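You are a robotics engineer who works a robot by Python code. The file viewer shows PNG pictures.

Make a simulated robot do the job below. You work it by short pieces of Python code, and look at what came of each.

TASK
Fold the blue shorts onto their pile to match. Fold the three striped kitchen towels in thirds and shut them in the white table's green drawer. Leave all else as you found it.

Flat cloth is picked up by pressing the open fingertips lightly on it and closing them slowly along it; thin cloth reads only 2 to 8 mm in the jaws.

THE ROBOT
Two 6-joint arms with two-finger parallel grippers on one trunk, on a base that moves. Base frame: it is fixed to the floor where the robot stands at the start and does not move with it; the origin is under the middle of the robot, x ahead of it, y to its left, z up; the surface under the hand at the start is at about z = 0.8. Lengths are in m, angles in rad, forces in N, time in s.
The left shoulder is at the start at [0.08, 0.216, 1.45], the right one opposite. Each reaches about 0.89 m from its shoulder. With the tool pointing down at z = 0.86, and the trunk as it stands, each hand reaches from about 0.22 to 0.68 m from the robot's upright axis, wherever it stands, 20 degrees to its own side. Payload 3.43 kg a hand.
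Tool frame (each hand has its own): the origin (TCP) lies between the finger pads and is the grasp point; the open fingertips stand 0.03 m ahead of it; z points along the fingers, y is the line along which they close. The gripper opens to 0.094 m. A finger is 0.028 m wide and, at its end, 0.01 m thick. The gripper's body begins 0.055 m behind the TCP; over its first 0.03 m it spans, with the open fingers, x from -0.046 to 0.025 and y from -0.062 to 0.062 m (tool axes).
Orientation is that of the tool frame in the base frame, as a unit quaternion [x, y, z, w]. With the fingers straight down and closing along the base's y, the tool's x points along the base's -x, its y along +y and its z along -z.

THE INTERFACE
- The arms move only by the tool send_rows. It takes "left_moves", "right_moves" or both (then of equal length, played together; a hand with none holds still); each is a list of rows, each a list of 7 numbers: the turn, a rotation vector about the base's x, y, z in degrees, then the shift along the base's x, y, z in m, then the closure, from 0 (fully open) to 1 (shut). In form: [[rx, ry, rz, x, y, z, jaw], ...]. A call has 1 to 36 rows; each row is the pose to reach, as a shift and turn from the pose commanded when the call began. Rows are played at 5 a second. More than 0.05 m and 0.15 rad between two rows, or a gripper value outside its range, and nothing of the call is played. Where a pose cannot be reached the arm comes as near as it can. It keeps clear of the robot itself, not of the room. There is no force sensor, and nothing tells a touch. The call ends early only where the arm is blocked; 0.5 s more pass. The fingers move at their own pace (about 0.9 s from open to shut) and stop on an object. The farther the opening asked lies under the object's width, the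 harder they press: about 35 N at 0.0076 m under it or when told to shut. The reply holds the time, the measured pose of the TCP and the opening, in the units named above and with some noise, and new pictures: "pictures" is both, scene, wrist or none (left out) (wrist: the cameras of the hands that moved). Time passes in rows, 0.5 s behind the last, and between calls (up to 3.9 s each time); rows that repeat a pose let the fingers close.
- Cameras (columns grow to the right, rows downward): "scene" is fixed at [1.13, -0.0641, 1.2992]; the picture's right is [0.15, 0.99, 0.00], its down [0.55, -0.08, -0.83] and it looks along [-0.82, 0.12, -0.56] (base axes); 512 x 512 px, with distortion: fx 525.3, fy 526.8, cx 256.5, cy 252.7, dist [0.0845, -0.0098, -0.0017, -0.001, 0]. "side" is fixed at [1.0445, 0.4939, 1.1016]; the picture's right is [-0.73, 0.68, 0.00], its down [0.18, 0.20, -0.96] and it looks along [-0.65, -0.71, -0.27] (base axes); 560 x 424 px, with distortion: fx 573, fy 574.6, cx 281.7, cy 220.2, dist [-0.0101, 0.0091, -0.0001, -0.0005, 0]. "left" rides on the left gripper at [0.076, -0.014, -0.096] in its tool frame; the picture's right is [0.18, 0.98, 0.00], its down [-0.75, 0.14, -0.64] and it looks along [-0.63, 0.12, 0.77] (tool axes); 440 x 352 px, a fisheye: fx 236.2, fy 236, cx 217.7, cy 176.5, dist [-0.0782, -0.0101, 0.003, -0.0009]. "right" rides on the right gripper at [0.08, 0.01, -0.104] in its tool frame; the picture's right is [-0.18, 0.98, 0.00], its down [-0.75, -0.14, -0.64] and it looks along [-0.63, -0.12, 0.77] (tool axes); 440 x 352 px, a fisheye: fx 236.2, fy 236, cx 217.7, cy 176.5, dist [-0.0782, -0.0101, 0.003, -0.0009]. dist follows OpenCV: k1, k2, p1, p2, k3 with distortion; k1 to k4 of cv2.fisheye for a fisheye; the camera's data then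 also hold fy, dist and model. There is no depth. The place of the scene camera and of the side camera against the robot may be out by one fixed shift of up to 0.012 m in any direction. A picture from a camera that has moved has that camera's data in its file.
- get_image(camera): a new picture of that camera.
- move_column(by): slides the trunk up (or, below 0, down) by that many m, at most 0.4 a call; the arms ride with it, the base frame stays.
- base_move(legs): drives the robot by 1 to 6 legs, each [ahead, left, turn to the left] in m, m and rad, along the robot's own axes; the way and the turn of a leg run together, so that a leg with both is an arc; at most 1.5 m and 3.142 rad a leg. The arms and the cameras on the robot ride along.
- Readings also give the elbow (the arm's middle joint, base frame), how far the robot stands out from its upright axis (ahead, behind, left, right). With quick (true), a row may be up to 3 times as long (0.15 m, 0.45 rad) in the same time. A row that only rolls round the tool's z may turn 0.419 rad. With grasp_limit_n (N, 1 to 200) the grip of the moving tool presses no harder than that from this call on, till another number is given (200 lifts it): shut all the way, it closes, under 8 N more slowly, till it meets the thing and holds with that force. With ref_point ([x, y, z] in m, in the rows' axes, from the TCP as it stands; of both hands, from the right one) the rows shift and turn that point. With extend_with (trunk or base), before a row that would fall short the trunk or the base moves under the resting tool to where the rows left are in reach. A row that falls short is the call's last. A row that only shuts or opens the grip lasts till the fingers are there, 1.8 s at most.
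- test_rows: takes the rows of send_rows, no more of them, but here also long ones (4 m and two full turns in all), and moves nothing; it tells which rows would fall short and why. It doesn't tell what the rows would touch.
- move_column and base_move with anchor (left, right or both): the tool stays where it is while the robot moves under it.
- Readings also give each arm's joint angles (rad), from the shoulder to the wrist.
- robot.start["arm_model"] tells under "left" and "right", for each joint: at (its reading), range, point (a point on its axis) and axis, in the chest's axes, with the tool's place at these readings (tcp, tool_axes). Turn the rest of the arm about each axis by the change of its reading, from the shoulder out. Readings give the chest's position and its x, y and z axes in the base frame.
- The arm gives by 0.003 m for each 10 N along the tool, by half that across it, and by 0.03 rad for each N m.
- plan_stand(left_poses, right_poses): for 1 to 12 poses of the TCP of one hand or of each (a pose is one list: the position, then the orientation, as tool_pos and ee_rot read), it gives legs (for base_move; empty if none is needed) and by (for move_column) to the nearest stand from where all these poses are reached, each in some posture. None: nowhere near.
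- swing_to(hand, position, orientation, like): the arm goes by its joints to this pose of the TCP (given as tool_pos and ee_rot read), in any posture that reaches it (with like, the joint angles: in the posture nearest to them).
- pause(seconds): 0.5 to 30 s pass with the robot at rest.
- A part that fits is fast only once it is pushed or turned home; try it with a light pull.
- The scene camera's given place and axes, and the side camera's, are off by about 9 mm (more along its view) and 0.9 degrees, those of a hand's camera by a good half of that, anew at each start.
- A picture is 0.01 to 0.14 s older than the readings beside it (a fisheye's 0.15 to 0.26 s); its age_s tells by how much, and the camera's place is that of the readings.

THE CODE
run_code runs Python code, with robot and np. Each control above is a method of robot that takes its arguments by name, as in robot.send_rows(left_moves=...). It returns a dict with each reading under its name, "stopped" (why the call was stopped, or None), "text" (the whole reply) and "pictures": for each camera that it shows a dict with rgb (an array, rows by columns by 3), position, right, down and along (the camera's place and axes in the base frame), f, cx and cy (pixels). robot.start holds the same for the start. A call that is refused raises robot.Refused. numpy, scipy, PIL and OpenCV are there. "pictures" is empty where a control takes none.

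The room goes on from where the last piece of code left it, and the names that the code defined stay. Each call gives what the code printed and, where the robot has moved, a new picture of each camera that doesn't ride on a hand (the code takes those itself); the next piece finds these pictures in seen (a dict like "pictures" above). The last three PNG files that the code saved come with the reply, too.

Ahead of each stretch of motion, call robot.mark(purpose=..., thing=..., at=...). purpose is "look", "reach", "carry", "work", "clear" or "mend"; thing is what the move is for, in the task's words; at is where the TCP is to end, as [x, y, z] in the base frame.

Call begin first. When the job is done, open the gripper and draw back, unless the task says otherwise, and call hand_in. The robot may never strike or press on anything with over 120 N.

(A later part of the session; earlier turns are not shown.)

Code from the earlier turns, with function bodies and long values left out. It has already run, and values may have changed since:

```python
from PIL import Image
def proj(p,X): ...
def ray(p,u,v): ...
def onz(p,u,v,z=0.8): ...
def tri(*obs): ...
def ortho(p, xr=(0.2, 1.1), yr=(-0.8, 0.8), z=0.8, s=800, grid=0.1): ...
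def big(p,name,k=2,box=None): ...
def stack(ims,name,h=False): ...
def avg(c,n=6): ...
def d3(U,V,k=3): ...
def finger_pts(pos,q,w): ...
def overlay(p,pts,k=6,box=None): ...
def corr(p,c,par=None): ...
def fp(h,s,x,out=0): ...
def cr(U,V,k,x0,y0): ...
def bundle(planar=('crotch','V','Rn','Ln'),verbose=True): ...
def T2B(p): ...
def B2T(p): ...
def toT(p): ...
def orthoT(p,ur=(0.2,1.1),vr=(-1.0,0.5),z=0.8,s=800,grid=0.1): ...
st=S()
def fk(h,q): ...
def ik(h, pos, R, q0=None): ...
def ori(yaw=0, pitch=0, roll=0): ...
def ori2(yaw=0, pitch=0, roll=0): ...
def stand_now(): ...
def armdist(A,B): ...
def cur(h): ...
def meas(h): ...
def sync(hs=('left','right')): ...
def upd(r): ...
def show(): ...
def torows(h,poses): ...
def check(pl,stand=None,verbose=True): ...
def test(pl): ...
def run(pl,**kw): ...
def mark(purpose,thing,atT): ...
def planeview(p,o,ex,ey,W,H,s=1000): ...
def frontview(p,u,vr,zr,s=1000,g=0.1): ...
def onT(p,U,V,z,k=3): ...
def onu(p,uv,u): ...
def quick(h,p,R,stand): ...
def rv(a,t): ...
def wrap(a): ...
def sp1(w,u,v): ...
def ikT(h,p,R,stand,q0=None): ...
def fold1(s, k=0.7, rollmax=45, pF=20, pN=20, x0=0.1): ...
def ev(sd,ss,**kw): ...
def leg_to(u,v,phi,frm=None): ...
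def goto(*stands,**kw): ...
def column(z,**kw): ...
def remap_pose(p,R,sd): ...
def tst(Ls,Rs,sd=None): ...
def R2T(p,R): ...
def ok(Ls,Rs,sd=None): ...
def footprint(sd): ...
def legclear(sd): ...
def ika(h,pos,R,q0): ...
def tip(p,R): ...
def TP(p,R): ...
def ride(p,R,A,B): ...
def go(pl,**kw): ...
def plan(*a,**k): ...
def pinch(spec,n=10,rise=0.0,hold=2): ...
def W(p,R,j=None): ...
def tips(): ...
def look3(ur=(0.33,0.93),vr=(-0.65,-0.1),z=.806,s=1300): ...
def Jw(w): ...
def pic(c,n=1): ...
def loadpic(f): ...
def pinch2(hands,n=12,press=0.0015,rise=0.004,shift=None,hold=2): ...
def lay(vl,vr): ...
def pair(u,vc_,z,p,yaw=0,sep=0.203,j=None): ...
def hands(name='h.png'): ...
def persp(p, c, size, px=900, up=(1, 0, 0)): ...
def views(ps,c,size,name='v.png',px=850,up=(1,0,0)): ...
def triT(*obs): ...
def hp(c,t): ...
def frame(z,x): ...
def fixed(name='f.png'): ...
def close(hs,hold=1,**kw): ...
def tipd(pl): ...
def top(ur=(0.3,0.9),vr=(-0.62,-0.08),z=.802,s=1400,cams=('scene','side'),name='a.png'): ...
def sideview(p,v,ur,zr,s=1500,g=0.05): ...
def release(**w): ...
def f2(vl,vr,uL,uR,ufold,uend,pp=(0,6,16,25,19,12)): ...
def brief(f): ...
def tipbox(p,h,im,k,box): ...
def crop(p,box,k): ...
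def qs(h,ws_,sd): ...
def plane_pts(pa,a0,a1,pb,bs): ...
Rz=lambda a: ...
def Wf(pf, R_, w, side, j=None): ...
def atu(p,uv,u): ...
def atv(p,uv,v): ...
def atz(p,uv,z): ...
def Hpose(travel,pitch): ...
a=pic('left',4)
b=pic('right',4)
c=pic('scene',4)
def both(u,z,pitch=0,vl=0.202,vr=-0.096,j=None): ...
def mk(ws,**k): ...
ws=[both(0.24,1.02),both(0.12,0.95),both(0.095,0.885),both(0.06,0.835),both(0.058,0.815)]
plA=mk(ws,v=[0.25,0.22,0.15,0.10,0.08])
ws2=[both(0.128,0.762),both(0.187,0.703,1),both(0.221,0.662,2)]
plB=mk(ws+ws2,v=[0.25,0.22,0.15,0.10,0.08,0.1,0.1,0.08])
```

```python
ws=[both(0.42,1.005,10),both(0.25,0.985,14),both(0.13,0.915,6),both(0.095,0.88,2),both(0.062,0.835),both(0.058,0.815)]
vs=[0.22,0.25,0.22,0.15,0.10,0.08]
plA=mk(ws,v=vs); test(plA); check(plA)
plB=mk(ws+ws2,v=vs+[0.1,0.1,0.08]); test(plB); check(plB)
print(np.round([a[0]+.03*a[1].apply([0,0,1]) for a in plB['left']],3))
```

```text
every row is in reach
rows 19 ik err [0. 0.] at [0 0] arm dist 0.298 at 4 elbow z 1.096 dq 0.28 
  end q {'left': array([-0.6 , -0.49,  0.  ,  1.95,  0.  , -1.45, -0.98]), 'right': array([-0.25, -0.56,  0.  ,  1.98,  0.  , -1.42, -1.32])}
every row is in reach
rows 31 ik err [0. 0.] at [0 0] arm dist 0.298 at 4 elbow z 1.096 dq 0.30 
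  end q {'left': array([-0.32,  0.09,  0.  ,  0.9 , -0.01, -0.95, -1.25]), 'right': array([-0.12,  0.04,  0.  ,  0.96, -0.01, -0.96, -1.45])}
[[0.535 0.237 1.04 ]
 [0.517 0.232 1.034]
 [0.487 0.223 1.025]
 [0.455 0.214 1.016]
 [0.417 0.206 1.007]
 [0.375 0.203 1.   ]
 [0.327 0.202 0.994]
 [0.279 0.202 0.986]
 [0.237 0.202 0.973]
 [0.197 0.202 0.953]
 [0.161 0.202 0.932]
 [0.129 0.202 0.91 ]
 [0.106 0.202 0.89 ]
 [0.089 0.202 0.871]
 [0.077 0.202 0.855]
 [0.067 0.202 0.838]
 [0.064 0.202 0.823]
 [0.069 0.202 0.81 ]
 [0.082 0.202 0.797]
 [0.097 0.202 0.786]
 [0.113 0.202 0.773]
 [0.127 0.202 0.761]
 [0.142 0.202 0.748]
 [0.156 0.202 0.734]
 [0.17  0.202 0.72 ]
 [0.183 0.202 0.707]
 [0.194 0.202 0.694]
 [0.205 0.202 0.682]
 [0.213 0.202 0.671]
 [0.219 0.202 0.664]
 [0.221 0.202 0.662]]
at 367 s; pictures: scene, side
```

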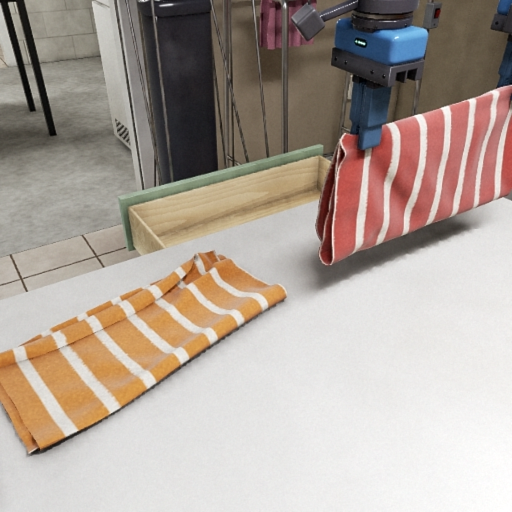

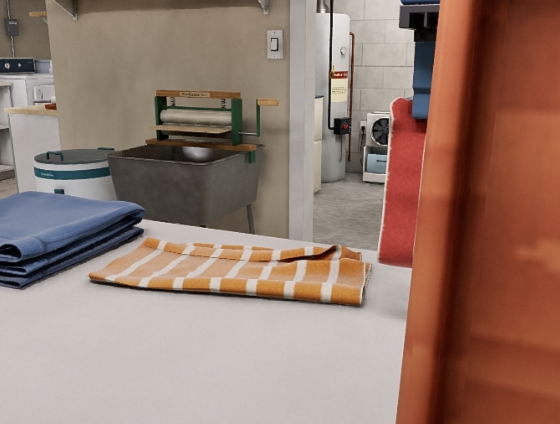

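```python
ws=[both(0.42,1.005,10),both(0.25,0.985,14),both(0.13,0.915,6),both(0.095,0.88,2),both(0.064,0.83)]
plA=mk(ws,v=[0.22,0.25,0.22,0.15,0.10])
if go(plA): tips(); hands('h.png'); big(pic('scene',3),'s.png',4,(90,30,380,280))
```

```text
every row is in reach
t 370.7 stopped None stand [-0.164   0.0829  0.1441  1.4606]
left T [0.0627 0.202  0.8609] err [-0.0013 -0.      0.0009] rot err 0.3 w 0.0137 q [-0.59 -0.49  0.    2.   -0.   -1.51 -0.98]
right T [ 0.0632 -0.0958  0.8605] err [-0.0008  0.0002  0.0005] rot err 0.3 w 0.0038 q [-0.24 -0.56  0.    2.03 -0.   -1.47 -1.33]
left tip [0.0628 0.2021 0.8309] z [ 0.0022  0.0039 -1.    ] y [1.     0.0016 0.0022]
right tip [ 0.0633 -0.0959  0.8305] z [ 0.0039 -0.0022 -1.    ] y [-1.      0.     -0.0039]
at 372 s; pictures: scene, side, h.png, s.png
```

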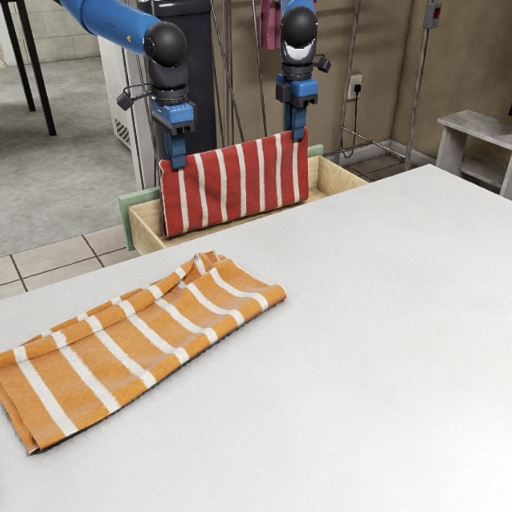

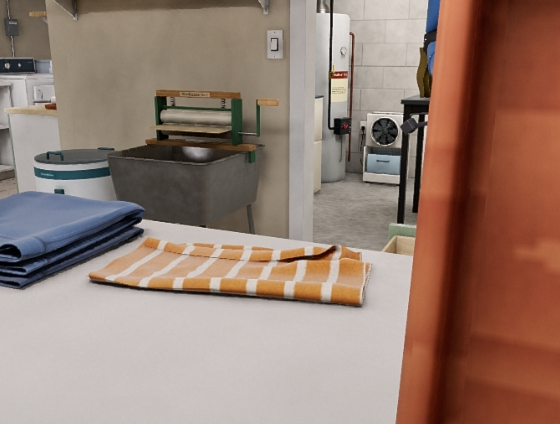

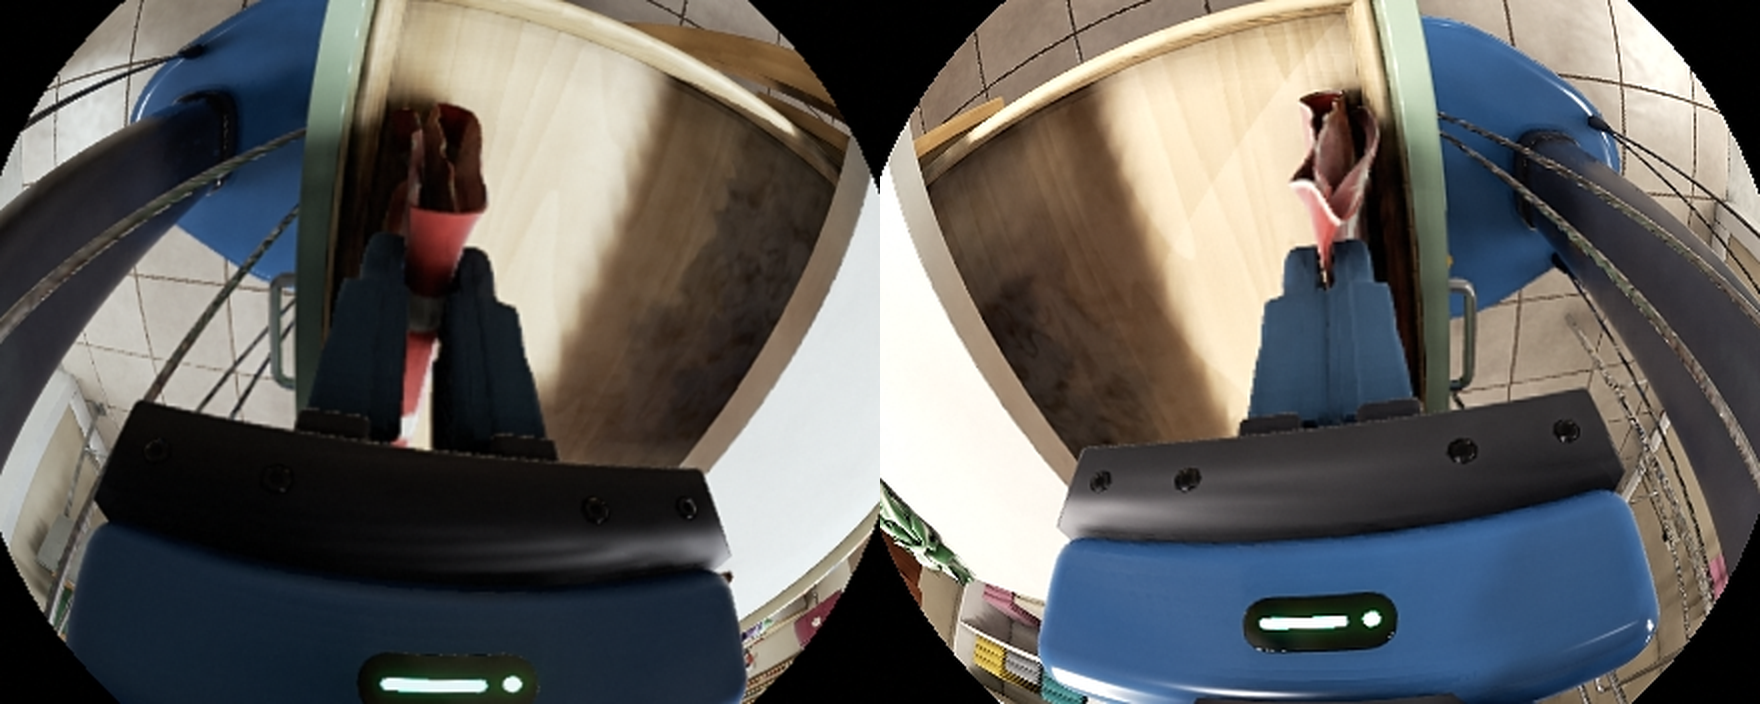

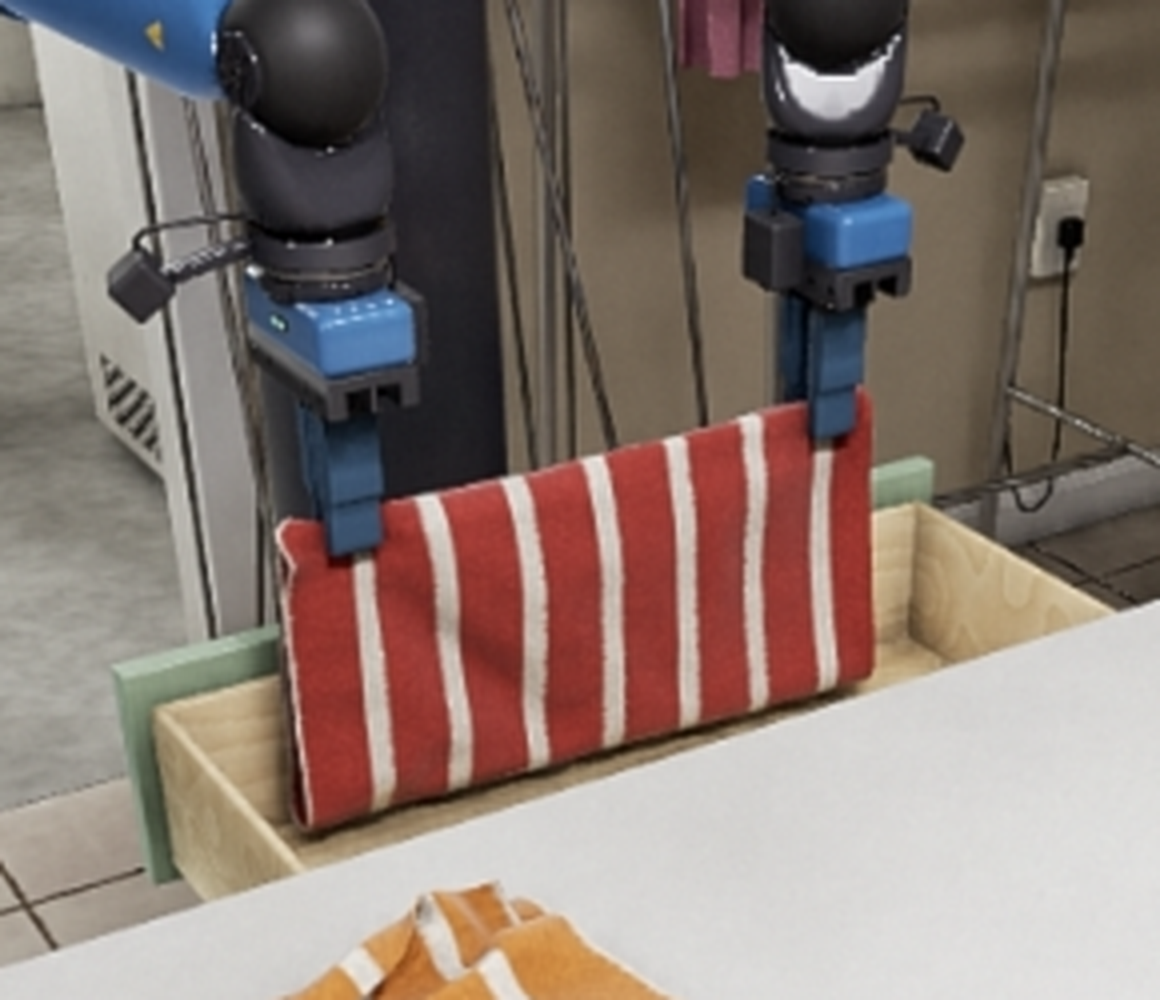

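```python
ws2=[both(0.070,0.808),both(0.128,0.760),both(0.187,0.703,1),both(0.221,0.663,2)]
plB=mk(ws2,v=[0.08,0.1,0.1,0.08])
if go(plB): tips(); hands('h.png'); big(pic('scene',3),'s.png',4,(90,30,380,280))
```

```text
every row is in reach
t 375.2 stopped None stand [-0.164   0.0829  0.1441  1.4606]
left T [0.219  0.2026 0.6945] err [-0.001   0.0006  0.0015] rot err 0.2 w 0.0137 q [-0.32  0.08  0.    0.92 -0.01 -0.96 -1.25]
right T [ 0.2204 -0.0954  0.6958] err [0.0005 0.0006 0.0028] rot err 0.3 w 0.0046 q [-0.12  0.04  0.    0.98 -0.01 -0.98 -1.44]
left tip [0.2201 0.2025 0.6645] z [ 0.0355 -0.0029 -0.9994] y [0.9994 0.0017 0.0355]
right tip [ 0.2216 -0.0955  0.6658] z [ 0.0388 -0.0007 -0.9992] y [-0.9992  0.0028 -0.0388]
at 375 s; pictures: scene, side, h.png, s.png
```

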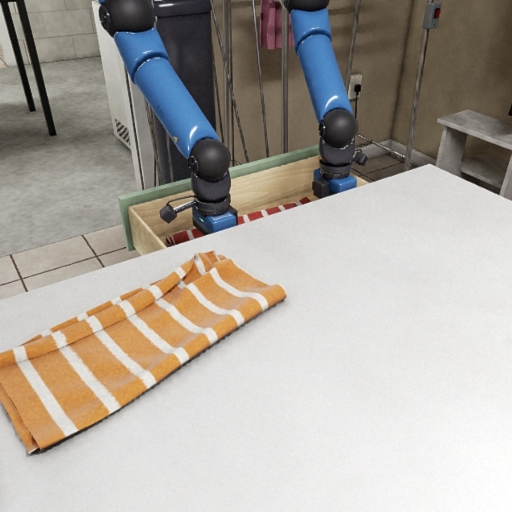

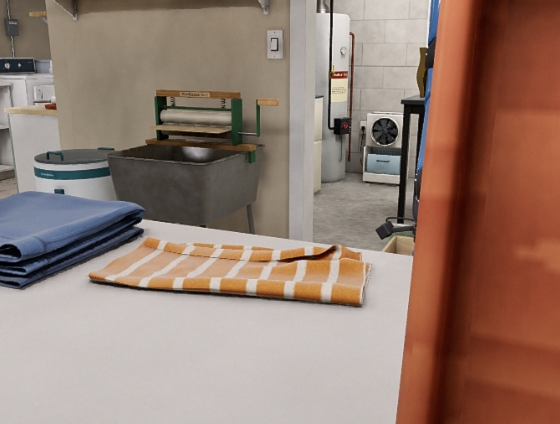

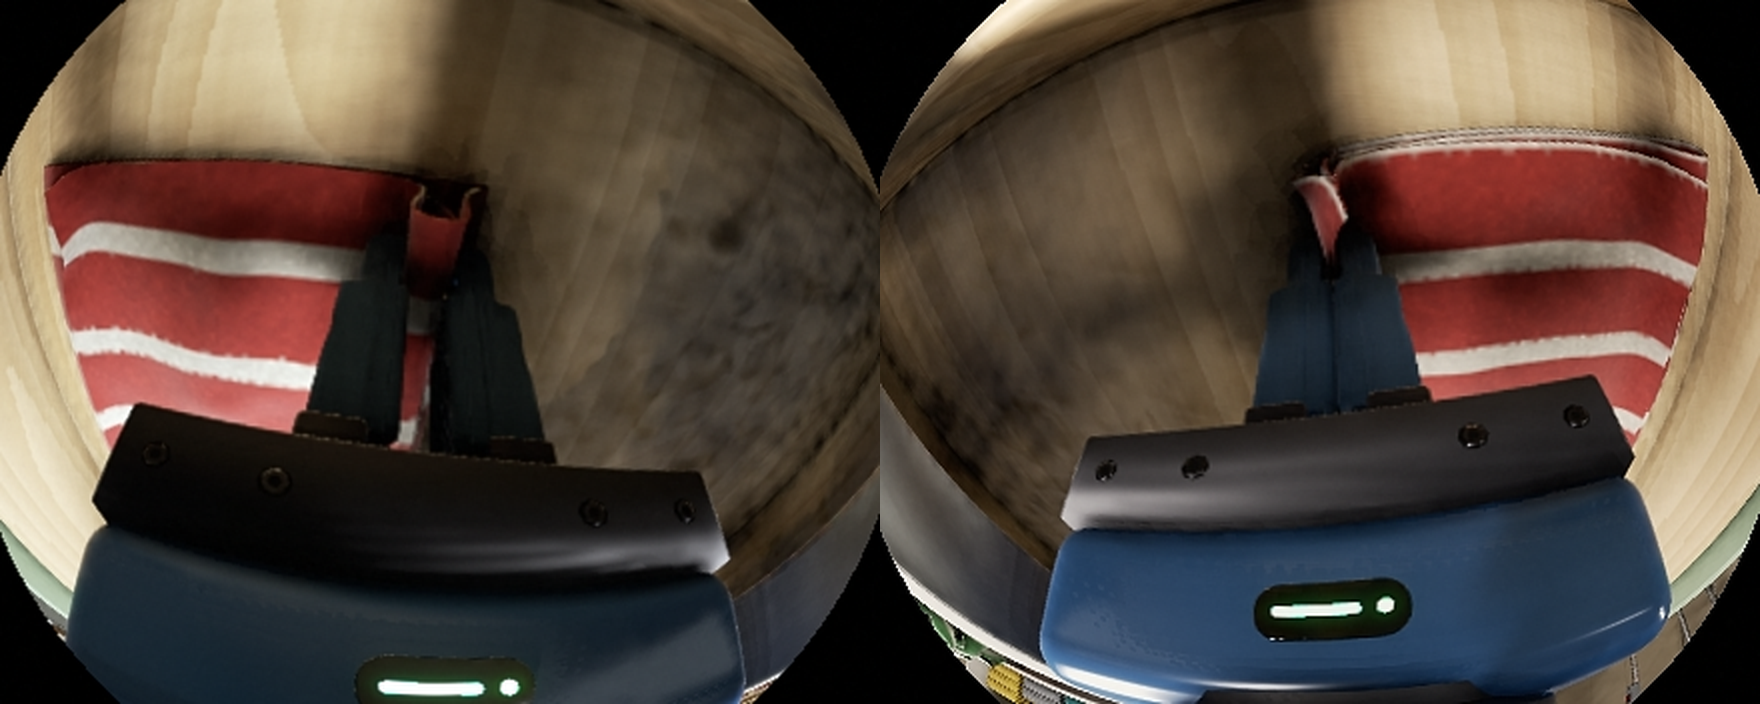

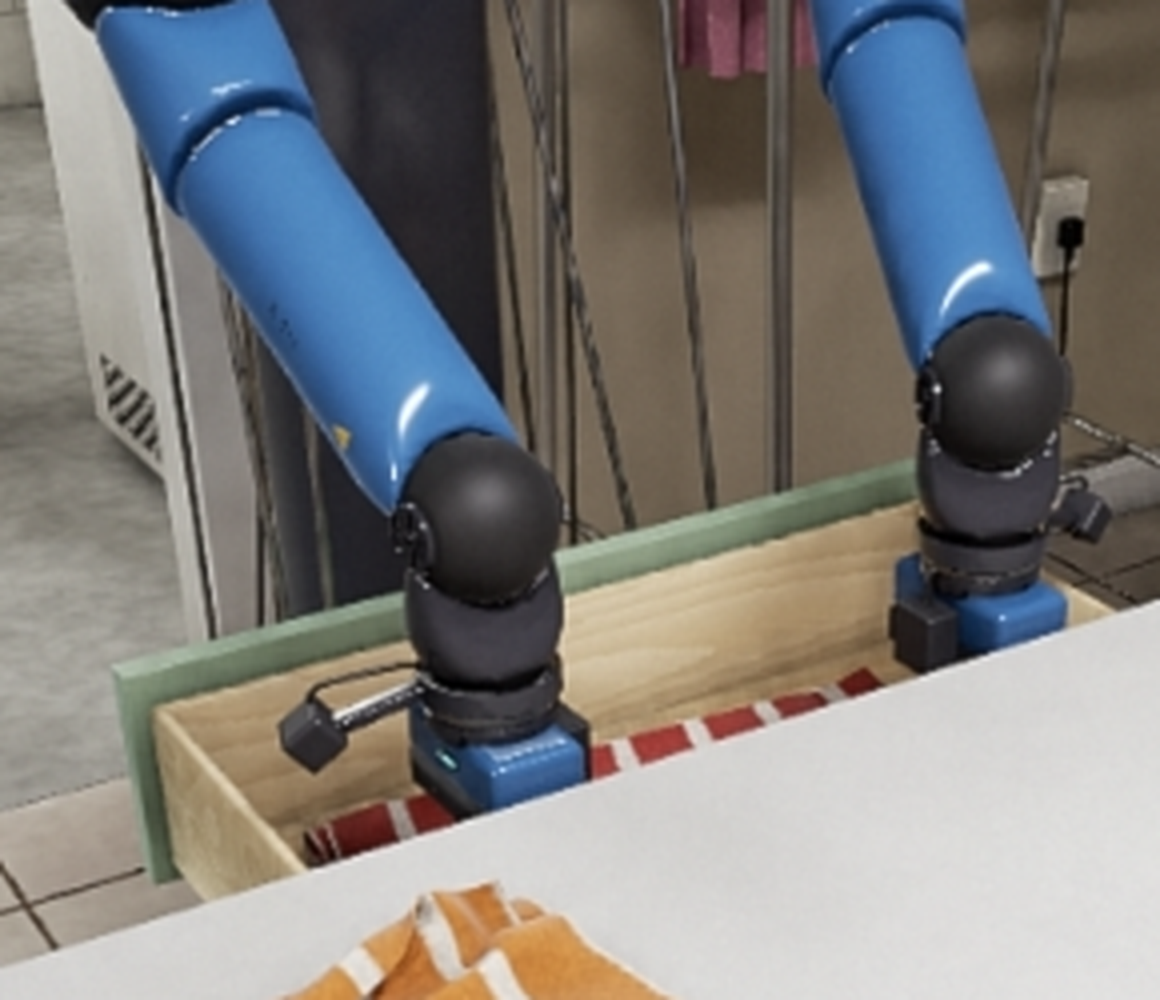

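```python
hands('h.png')
top((0.3,0.66),(-0.6,-0.08),0.806,1700,name='a.png')
for sd in ([-0.164,-0.2,0,1.2],[-0.164,-0.2,0,1.17],[-0.164,-0.25,0,1.22],[-0.15,-0.25,6,1.25],[-0.16,-0.3,10,1.28]):
    sd=np.array(sd,float)
    Lw=[W([0.515,-0.17,0.86],ori(-80,0)),W([0.515,-0.17,0.80],ori(-80,-2))]
    Rw=[W([0.56,-0.46,0.86],ori(100,0)),W([0.575,-0.46,0.80],ori(100,-2))]
    print(sd,legclear(sd[:3]),tst([(a[0],a[1]) for a in Lw],[(a[0],a[1]) for a in Rw],sd)[:250])
print([ (k,st.r[k]) for k in st.r if 'stands' in k or 'out' in k])
```

```text
[-0.164 -0.2    0.     1.2  ] 0.38625907646567187 right hand would fall short: row 2 (row 2: the arm is stretched; short by 0.008 m and 0.0 rad; the last pose is in reach with the trunk moved by -0.05 m; with extend_with the robot looks for a place from which the rows are in reach)
[-0.164 -0.2    0.     1.17 ] 0.38625907646567187 every row is in reach
[-0.164 -0.25   0.     1.22 ] 0.426594961563087 right hand would fall short: row 2 (row 2: the arm is stretched; short by 0.014 m and 0.0 rad; the last pose is in reach with the trunk moved by -0.05 m; with extend_with the robot looks for a place from which the rows are in reach)
[-0.15 -0.25  6.    1.25] 0.41523289190580154 every row is in reach
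[-0.16 -0.3  10.    1.28] 0.41177024749909197 left hand would fall short: row 2 (row 2: the arm is stretched; short by 0.019 m and 0.017 rad; the last pose is in reach with the trunk moved by -0.05 m; with extend_with the robot looks for a place from which the rows are in reach)
[('stands out', [0.43, 0.4, 0.35, 0.33]), ("right joints allow a turn about the tool's z of", [4.363, -1.571]), ("left joints allow a turn about the tool's z of", [1.745, -4.189]), ('right hand out of reach, approached as far as the arm can', 'row 1 (row 1: the arm is stretched; short by 0.004 m and 0.0 rad)')]
at 375 s; pictures: scene, side, h.png, a.png
```

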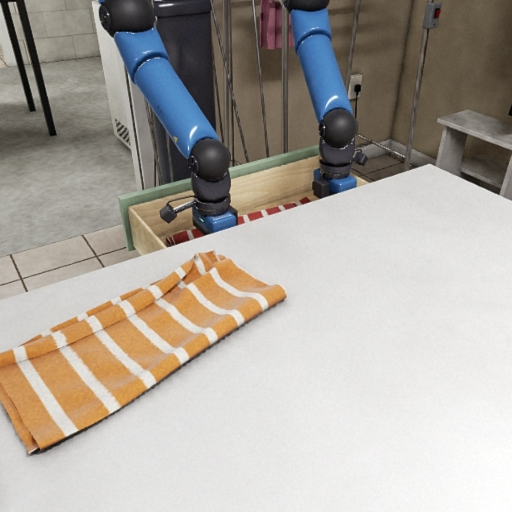

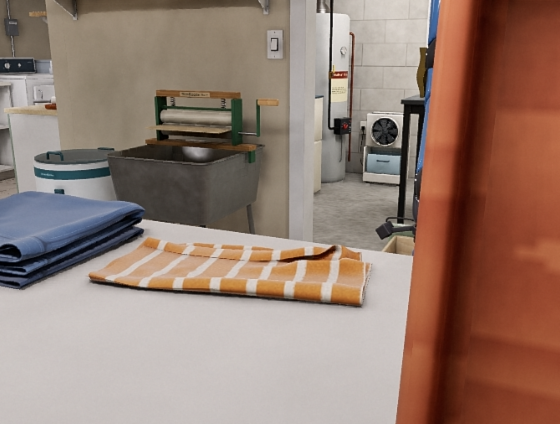

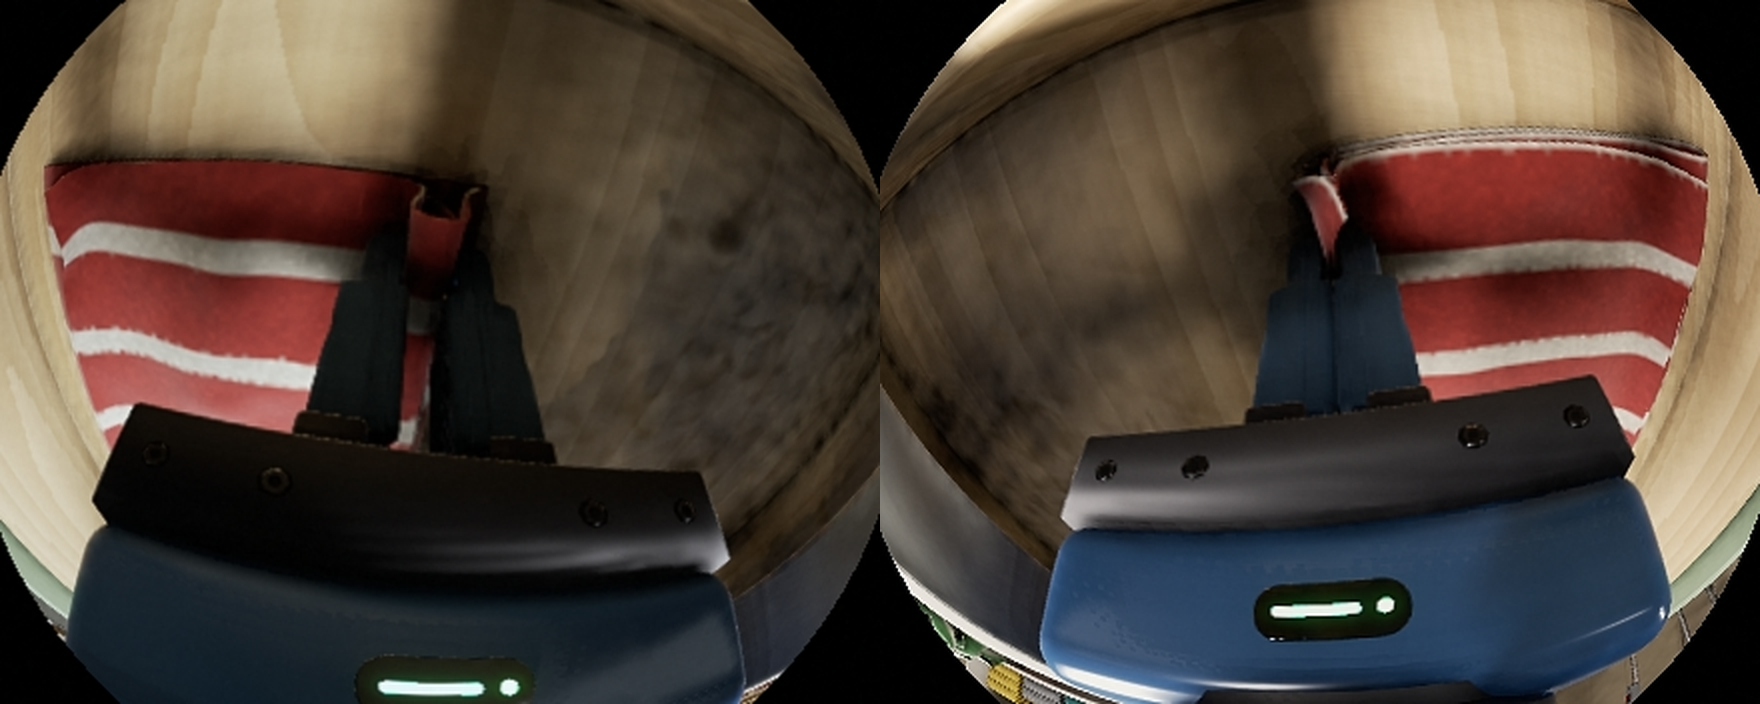

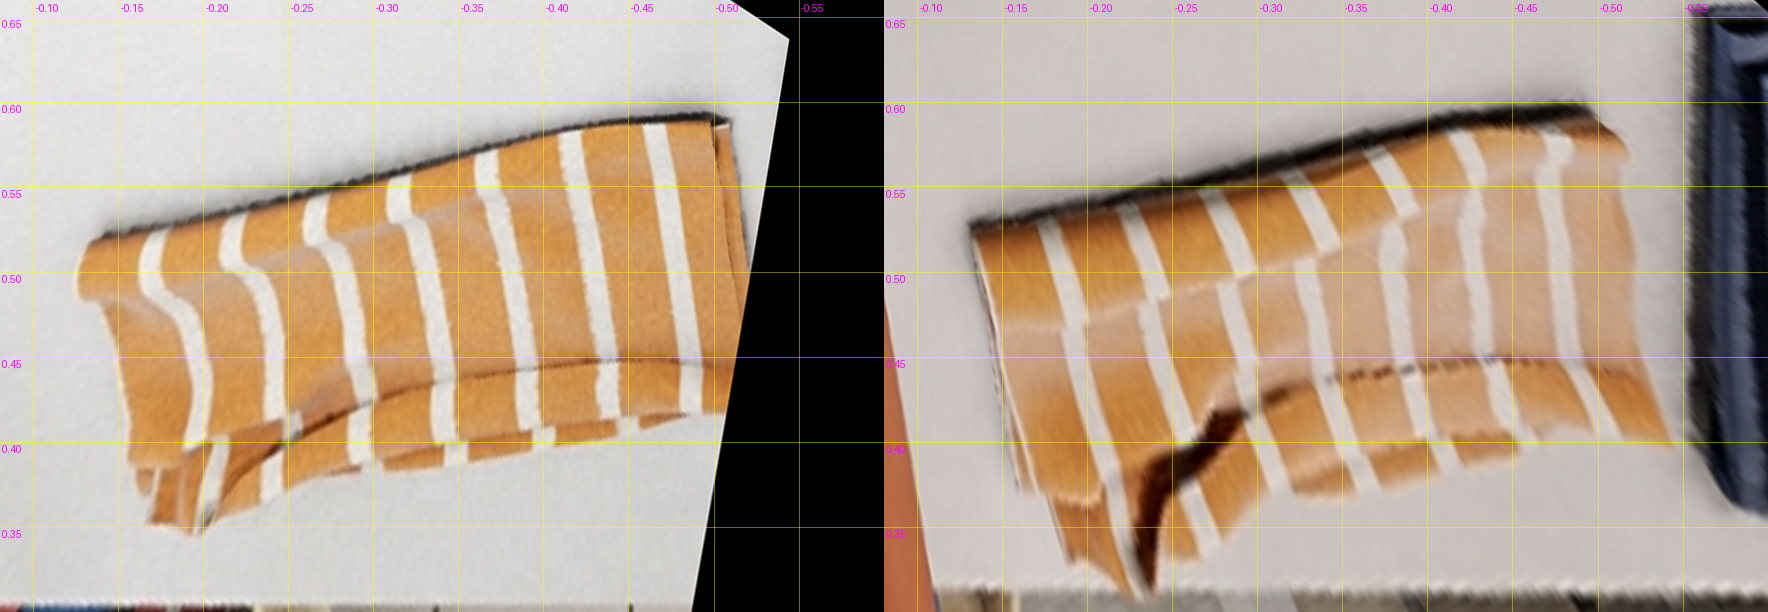

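```python
j=Jw(0.040)
w1=[both(0.223,0.668,2,j=1.0),both(0.224,0.672,2,j=Jw(0.034))]
pl={h:[(*w1[0][i][:2],1.0),(*w1[1][i][:2],Jw(0.034)),(*w1[1][i][:2],Jw(0.034)),(*w1[1][i][:2],Jw(0.034))] for i,h in enumerate(('left','right'))}
mark('clear','red striped towel',[0.22,-0.096,0.91])
if go(pl):
    pl=mk([both(0.218,0.73,2),both(0.215,0.82,3),both(0.24,0.88,3,j=j)],v=[0.12,0.2,0.2])
    go(pl); tips(); hands('h.png')
```

```text
every row is in reach
t 376.2 stopped None stand [-0.164   0.0829  0.1441  1.4605]
left T [0.2221 0.2021 0.703 ] err [-0.0008  0.0001  0.001 ] rot err 0.1 w 0.0338 q [-0.32  0.07  0.    0.97 -0.01 -1.   -1.25]
right T [ 0.2218 -0.0963  0.7027] err [-0.0012 -0.0003  0.0007] rot err 0.3 w 0.0338 q [-0.12  0.02  0.    1.02 -0.01 -1.01 -1.45]
every row is in reach
t 378.5 stopped None stand [-0.164   0.0829  0.1441  1.4606]
left T [0.2375 0.2027 0.9117] err [-0.0009  0.0007  0.0017] rot err 0.1 w 0.0399 q [-0.3  -0.08  0.    1.83 -0.02 -1.7  -1.27]
right T [ 0.2369 -0.0963  0.9112] err [-0.0015 -0.0003  0.0012] rot err 0.4 w 0.0395 q [-0.11 -0.12  0.    1.87 -0.01 -1.7  -1.46]
left tip [0.239  0.2027 0.8817] z [ 0.0504 -0.0002 -0.9987] y [ 0.9987 -0.      0.0504]
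right tip [ 0.2385 -0.0965  0.8812] z [ 0.0521 -0.0063 -0.9986] y [-0.9986 -0.0001 -0.0521]
at 379 s; pictures: scene, side, h.png
```

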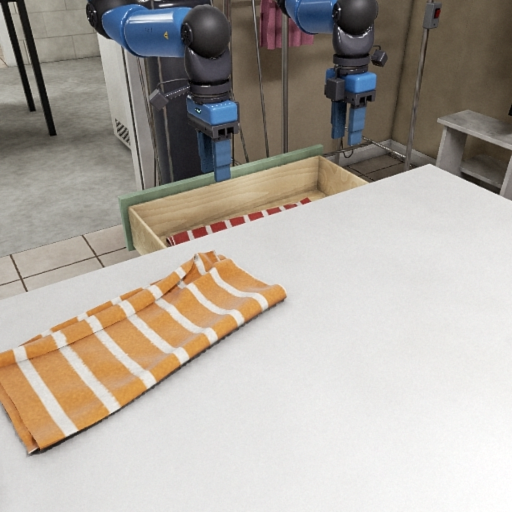

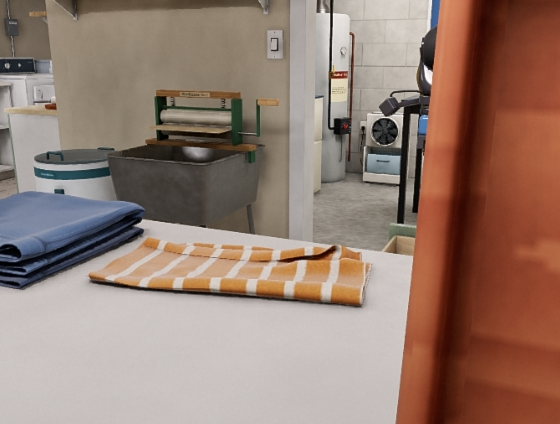

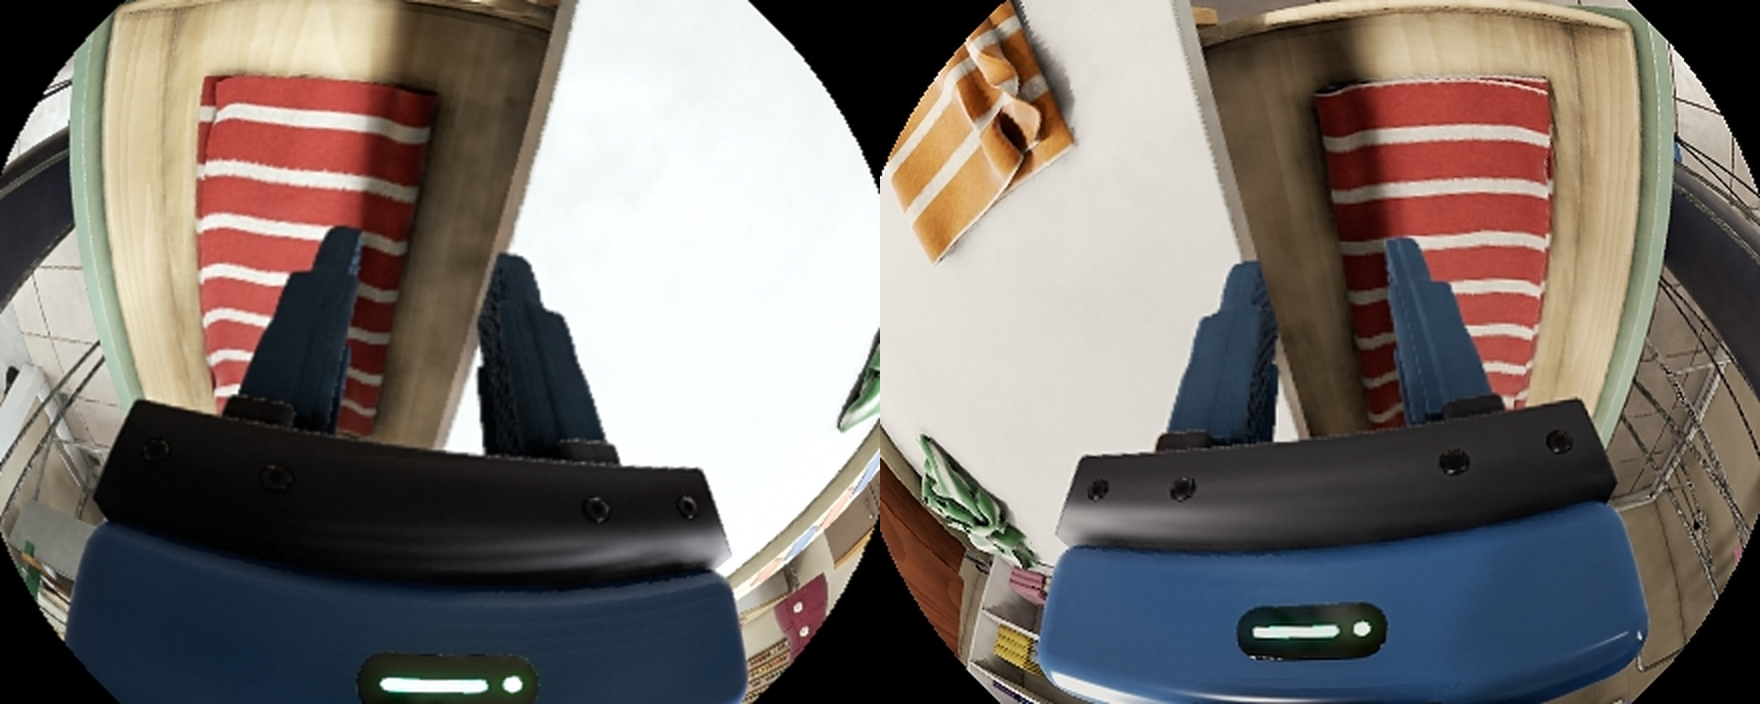

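```python
SD=np.array([-0.164,-0.22,0,1.17])
for ch in (1.46,1.17):
  for u,z,p_ in ((0.47,0.88,8),(0.49,0.87,5)):
    sd=SD.copy(); sd[3]=ch
    print(ch,u,tst([W([u-0.02,-0.17,z],ori(-80,p_))[:2]],[W([u+0.02,-0.46,z],ori(94,p_))[:2]],sd)[:200])
Lw=[W([0.515,-0.17,0.84],ori(-79,-2)),W([0.515,-0.17,0.80],ori(-79,-2))]
Rw=[W([0.575,-0.46,0.84],ori(94,-1)),W([0.575,-0.46,0.80],ori(94,-1))]
print(tst([a[:2] for a in Lw],[a[:2] for a in Rw],SD)); qs('right',Rw,SD); qs('left',Lw,SD)
```

```text
1.46 0.47 every row is in reach
1.46 0.49 every row is in reach
1.17 0.47 left hand would fall short: row 1 (row 1: joint 5 at its end (1 is at the shoulder); short by 0.194 m and 0.105 rad; no clear posture reaches the last pose from here; it does with the base -0.071 m ah
1.17 0.49 left hand would fall short: row 1 (row 1: joint 5 at its end (1 is at the shoulder); short by 0.195 m and 0.087 rad; no clear posture reaches the last pose from here; it does with the base -0.071 m ah
left hand would fall short: row 1 (row 1: joint 5 at its end (1 is at the shoulder); short by 0.159 m and 0.087 rad; another posture of the arm reaches the last pose; with extend_with the robot looks for a place from which the rows are in reach)
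right [ 0.575 -0.46   0.84 ] [ 0.04  1.14  0.    0.61 -0.   -1.77 -1.68] 0.0 elbow [ 0.26 -0.45  1.05]
right [ 0.575 -0.46   0.8  ] [ 0.04  1.14  0.    0.49 -0.   -1.65 -1.68] 0.0 elbow [ 0.26 -0.45  1.05]
left [ 0.515 -0.17   0.84 ] [-0.27  0.97  0.    0.97  0.01 -1.97 -1.11] 0.0 elbow [ 0.22 -0.09  1.  ]
left [ 0.515 -0.17   0.8  ] [-0.27  0.94  0.    0.91  0.01 -1.88 -1.11] 0.0 elbow [ 0.22 -0.09  0.99]
at 379 s; pictures: scene, side
```

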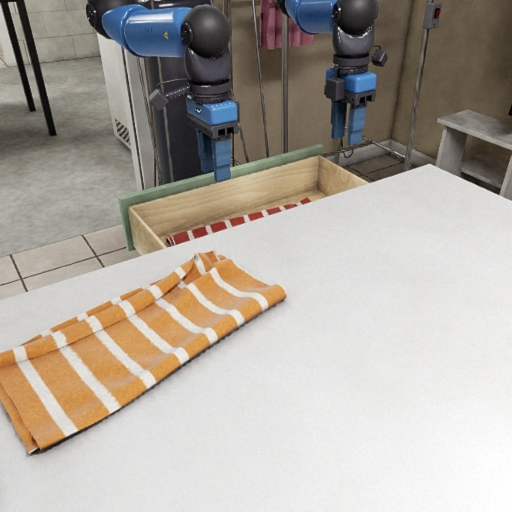

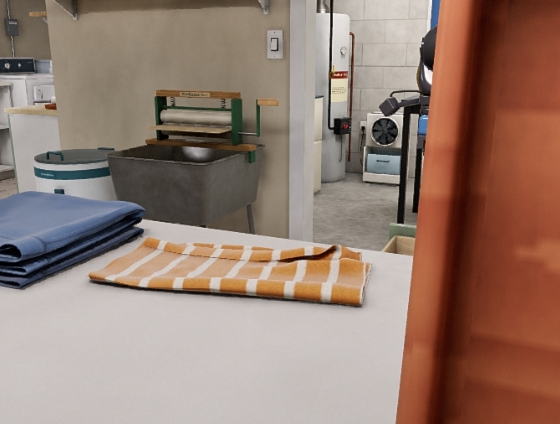

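```python
SD=np.array([-0.012,-0.42,10,1.46])
txt=tst([a[:2] for a in Lw],[a[:2] for a in Rw],SD); print(txt, legclear(SD[:3]))
if 'every row' in txt:
    mark('reach','orange striped towel',[0.575,-0.46,0.83])
    goto((-0.166,-0.29,4),(-0.012,-0.42,10)); tips(); hands('h.png')
```

```text
every row is in reach 0.22467630164119765
[[-0.015526078801159223, -0.3726136031724938, 0.06729858244435234], [0.13707171577382085, -0.14786643337394811, 0.10471975511965978]] None
t 383.1 stopped None stand [-0.011  -0.4196  9.5979  1.4605]
left T [ 0.3664 -0.2377  0.9109] err [0. 0. 0.] rot err 0.0 w 0.0399 q [-0.3  -0.08  0.    1.83 -0.02 -1.7  -1.27]
right T [ 0.4168 -0.5316  0.9098] err [0. 0. 0.] rot err 0.0 w 0.0395 q [-0.12 -0.12  0.    1.86 -0.01 -1.7  -1.46]
left tip [ 0.3679 -0.2374  0.8809] z [ 0.0494  0.0085 -0.9987] y [0.9843 0.1694 0.0501]
right tip [ 0.4183 -0.5314  0.8798] z [ 0.0503  0.0041 -0.9987] y [-0.9844 -0.1686 -0.0503]
at 383 s; pictures: scene, side, h.png
```

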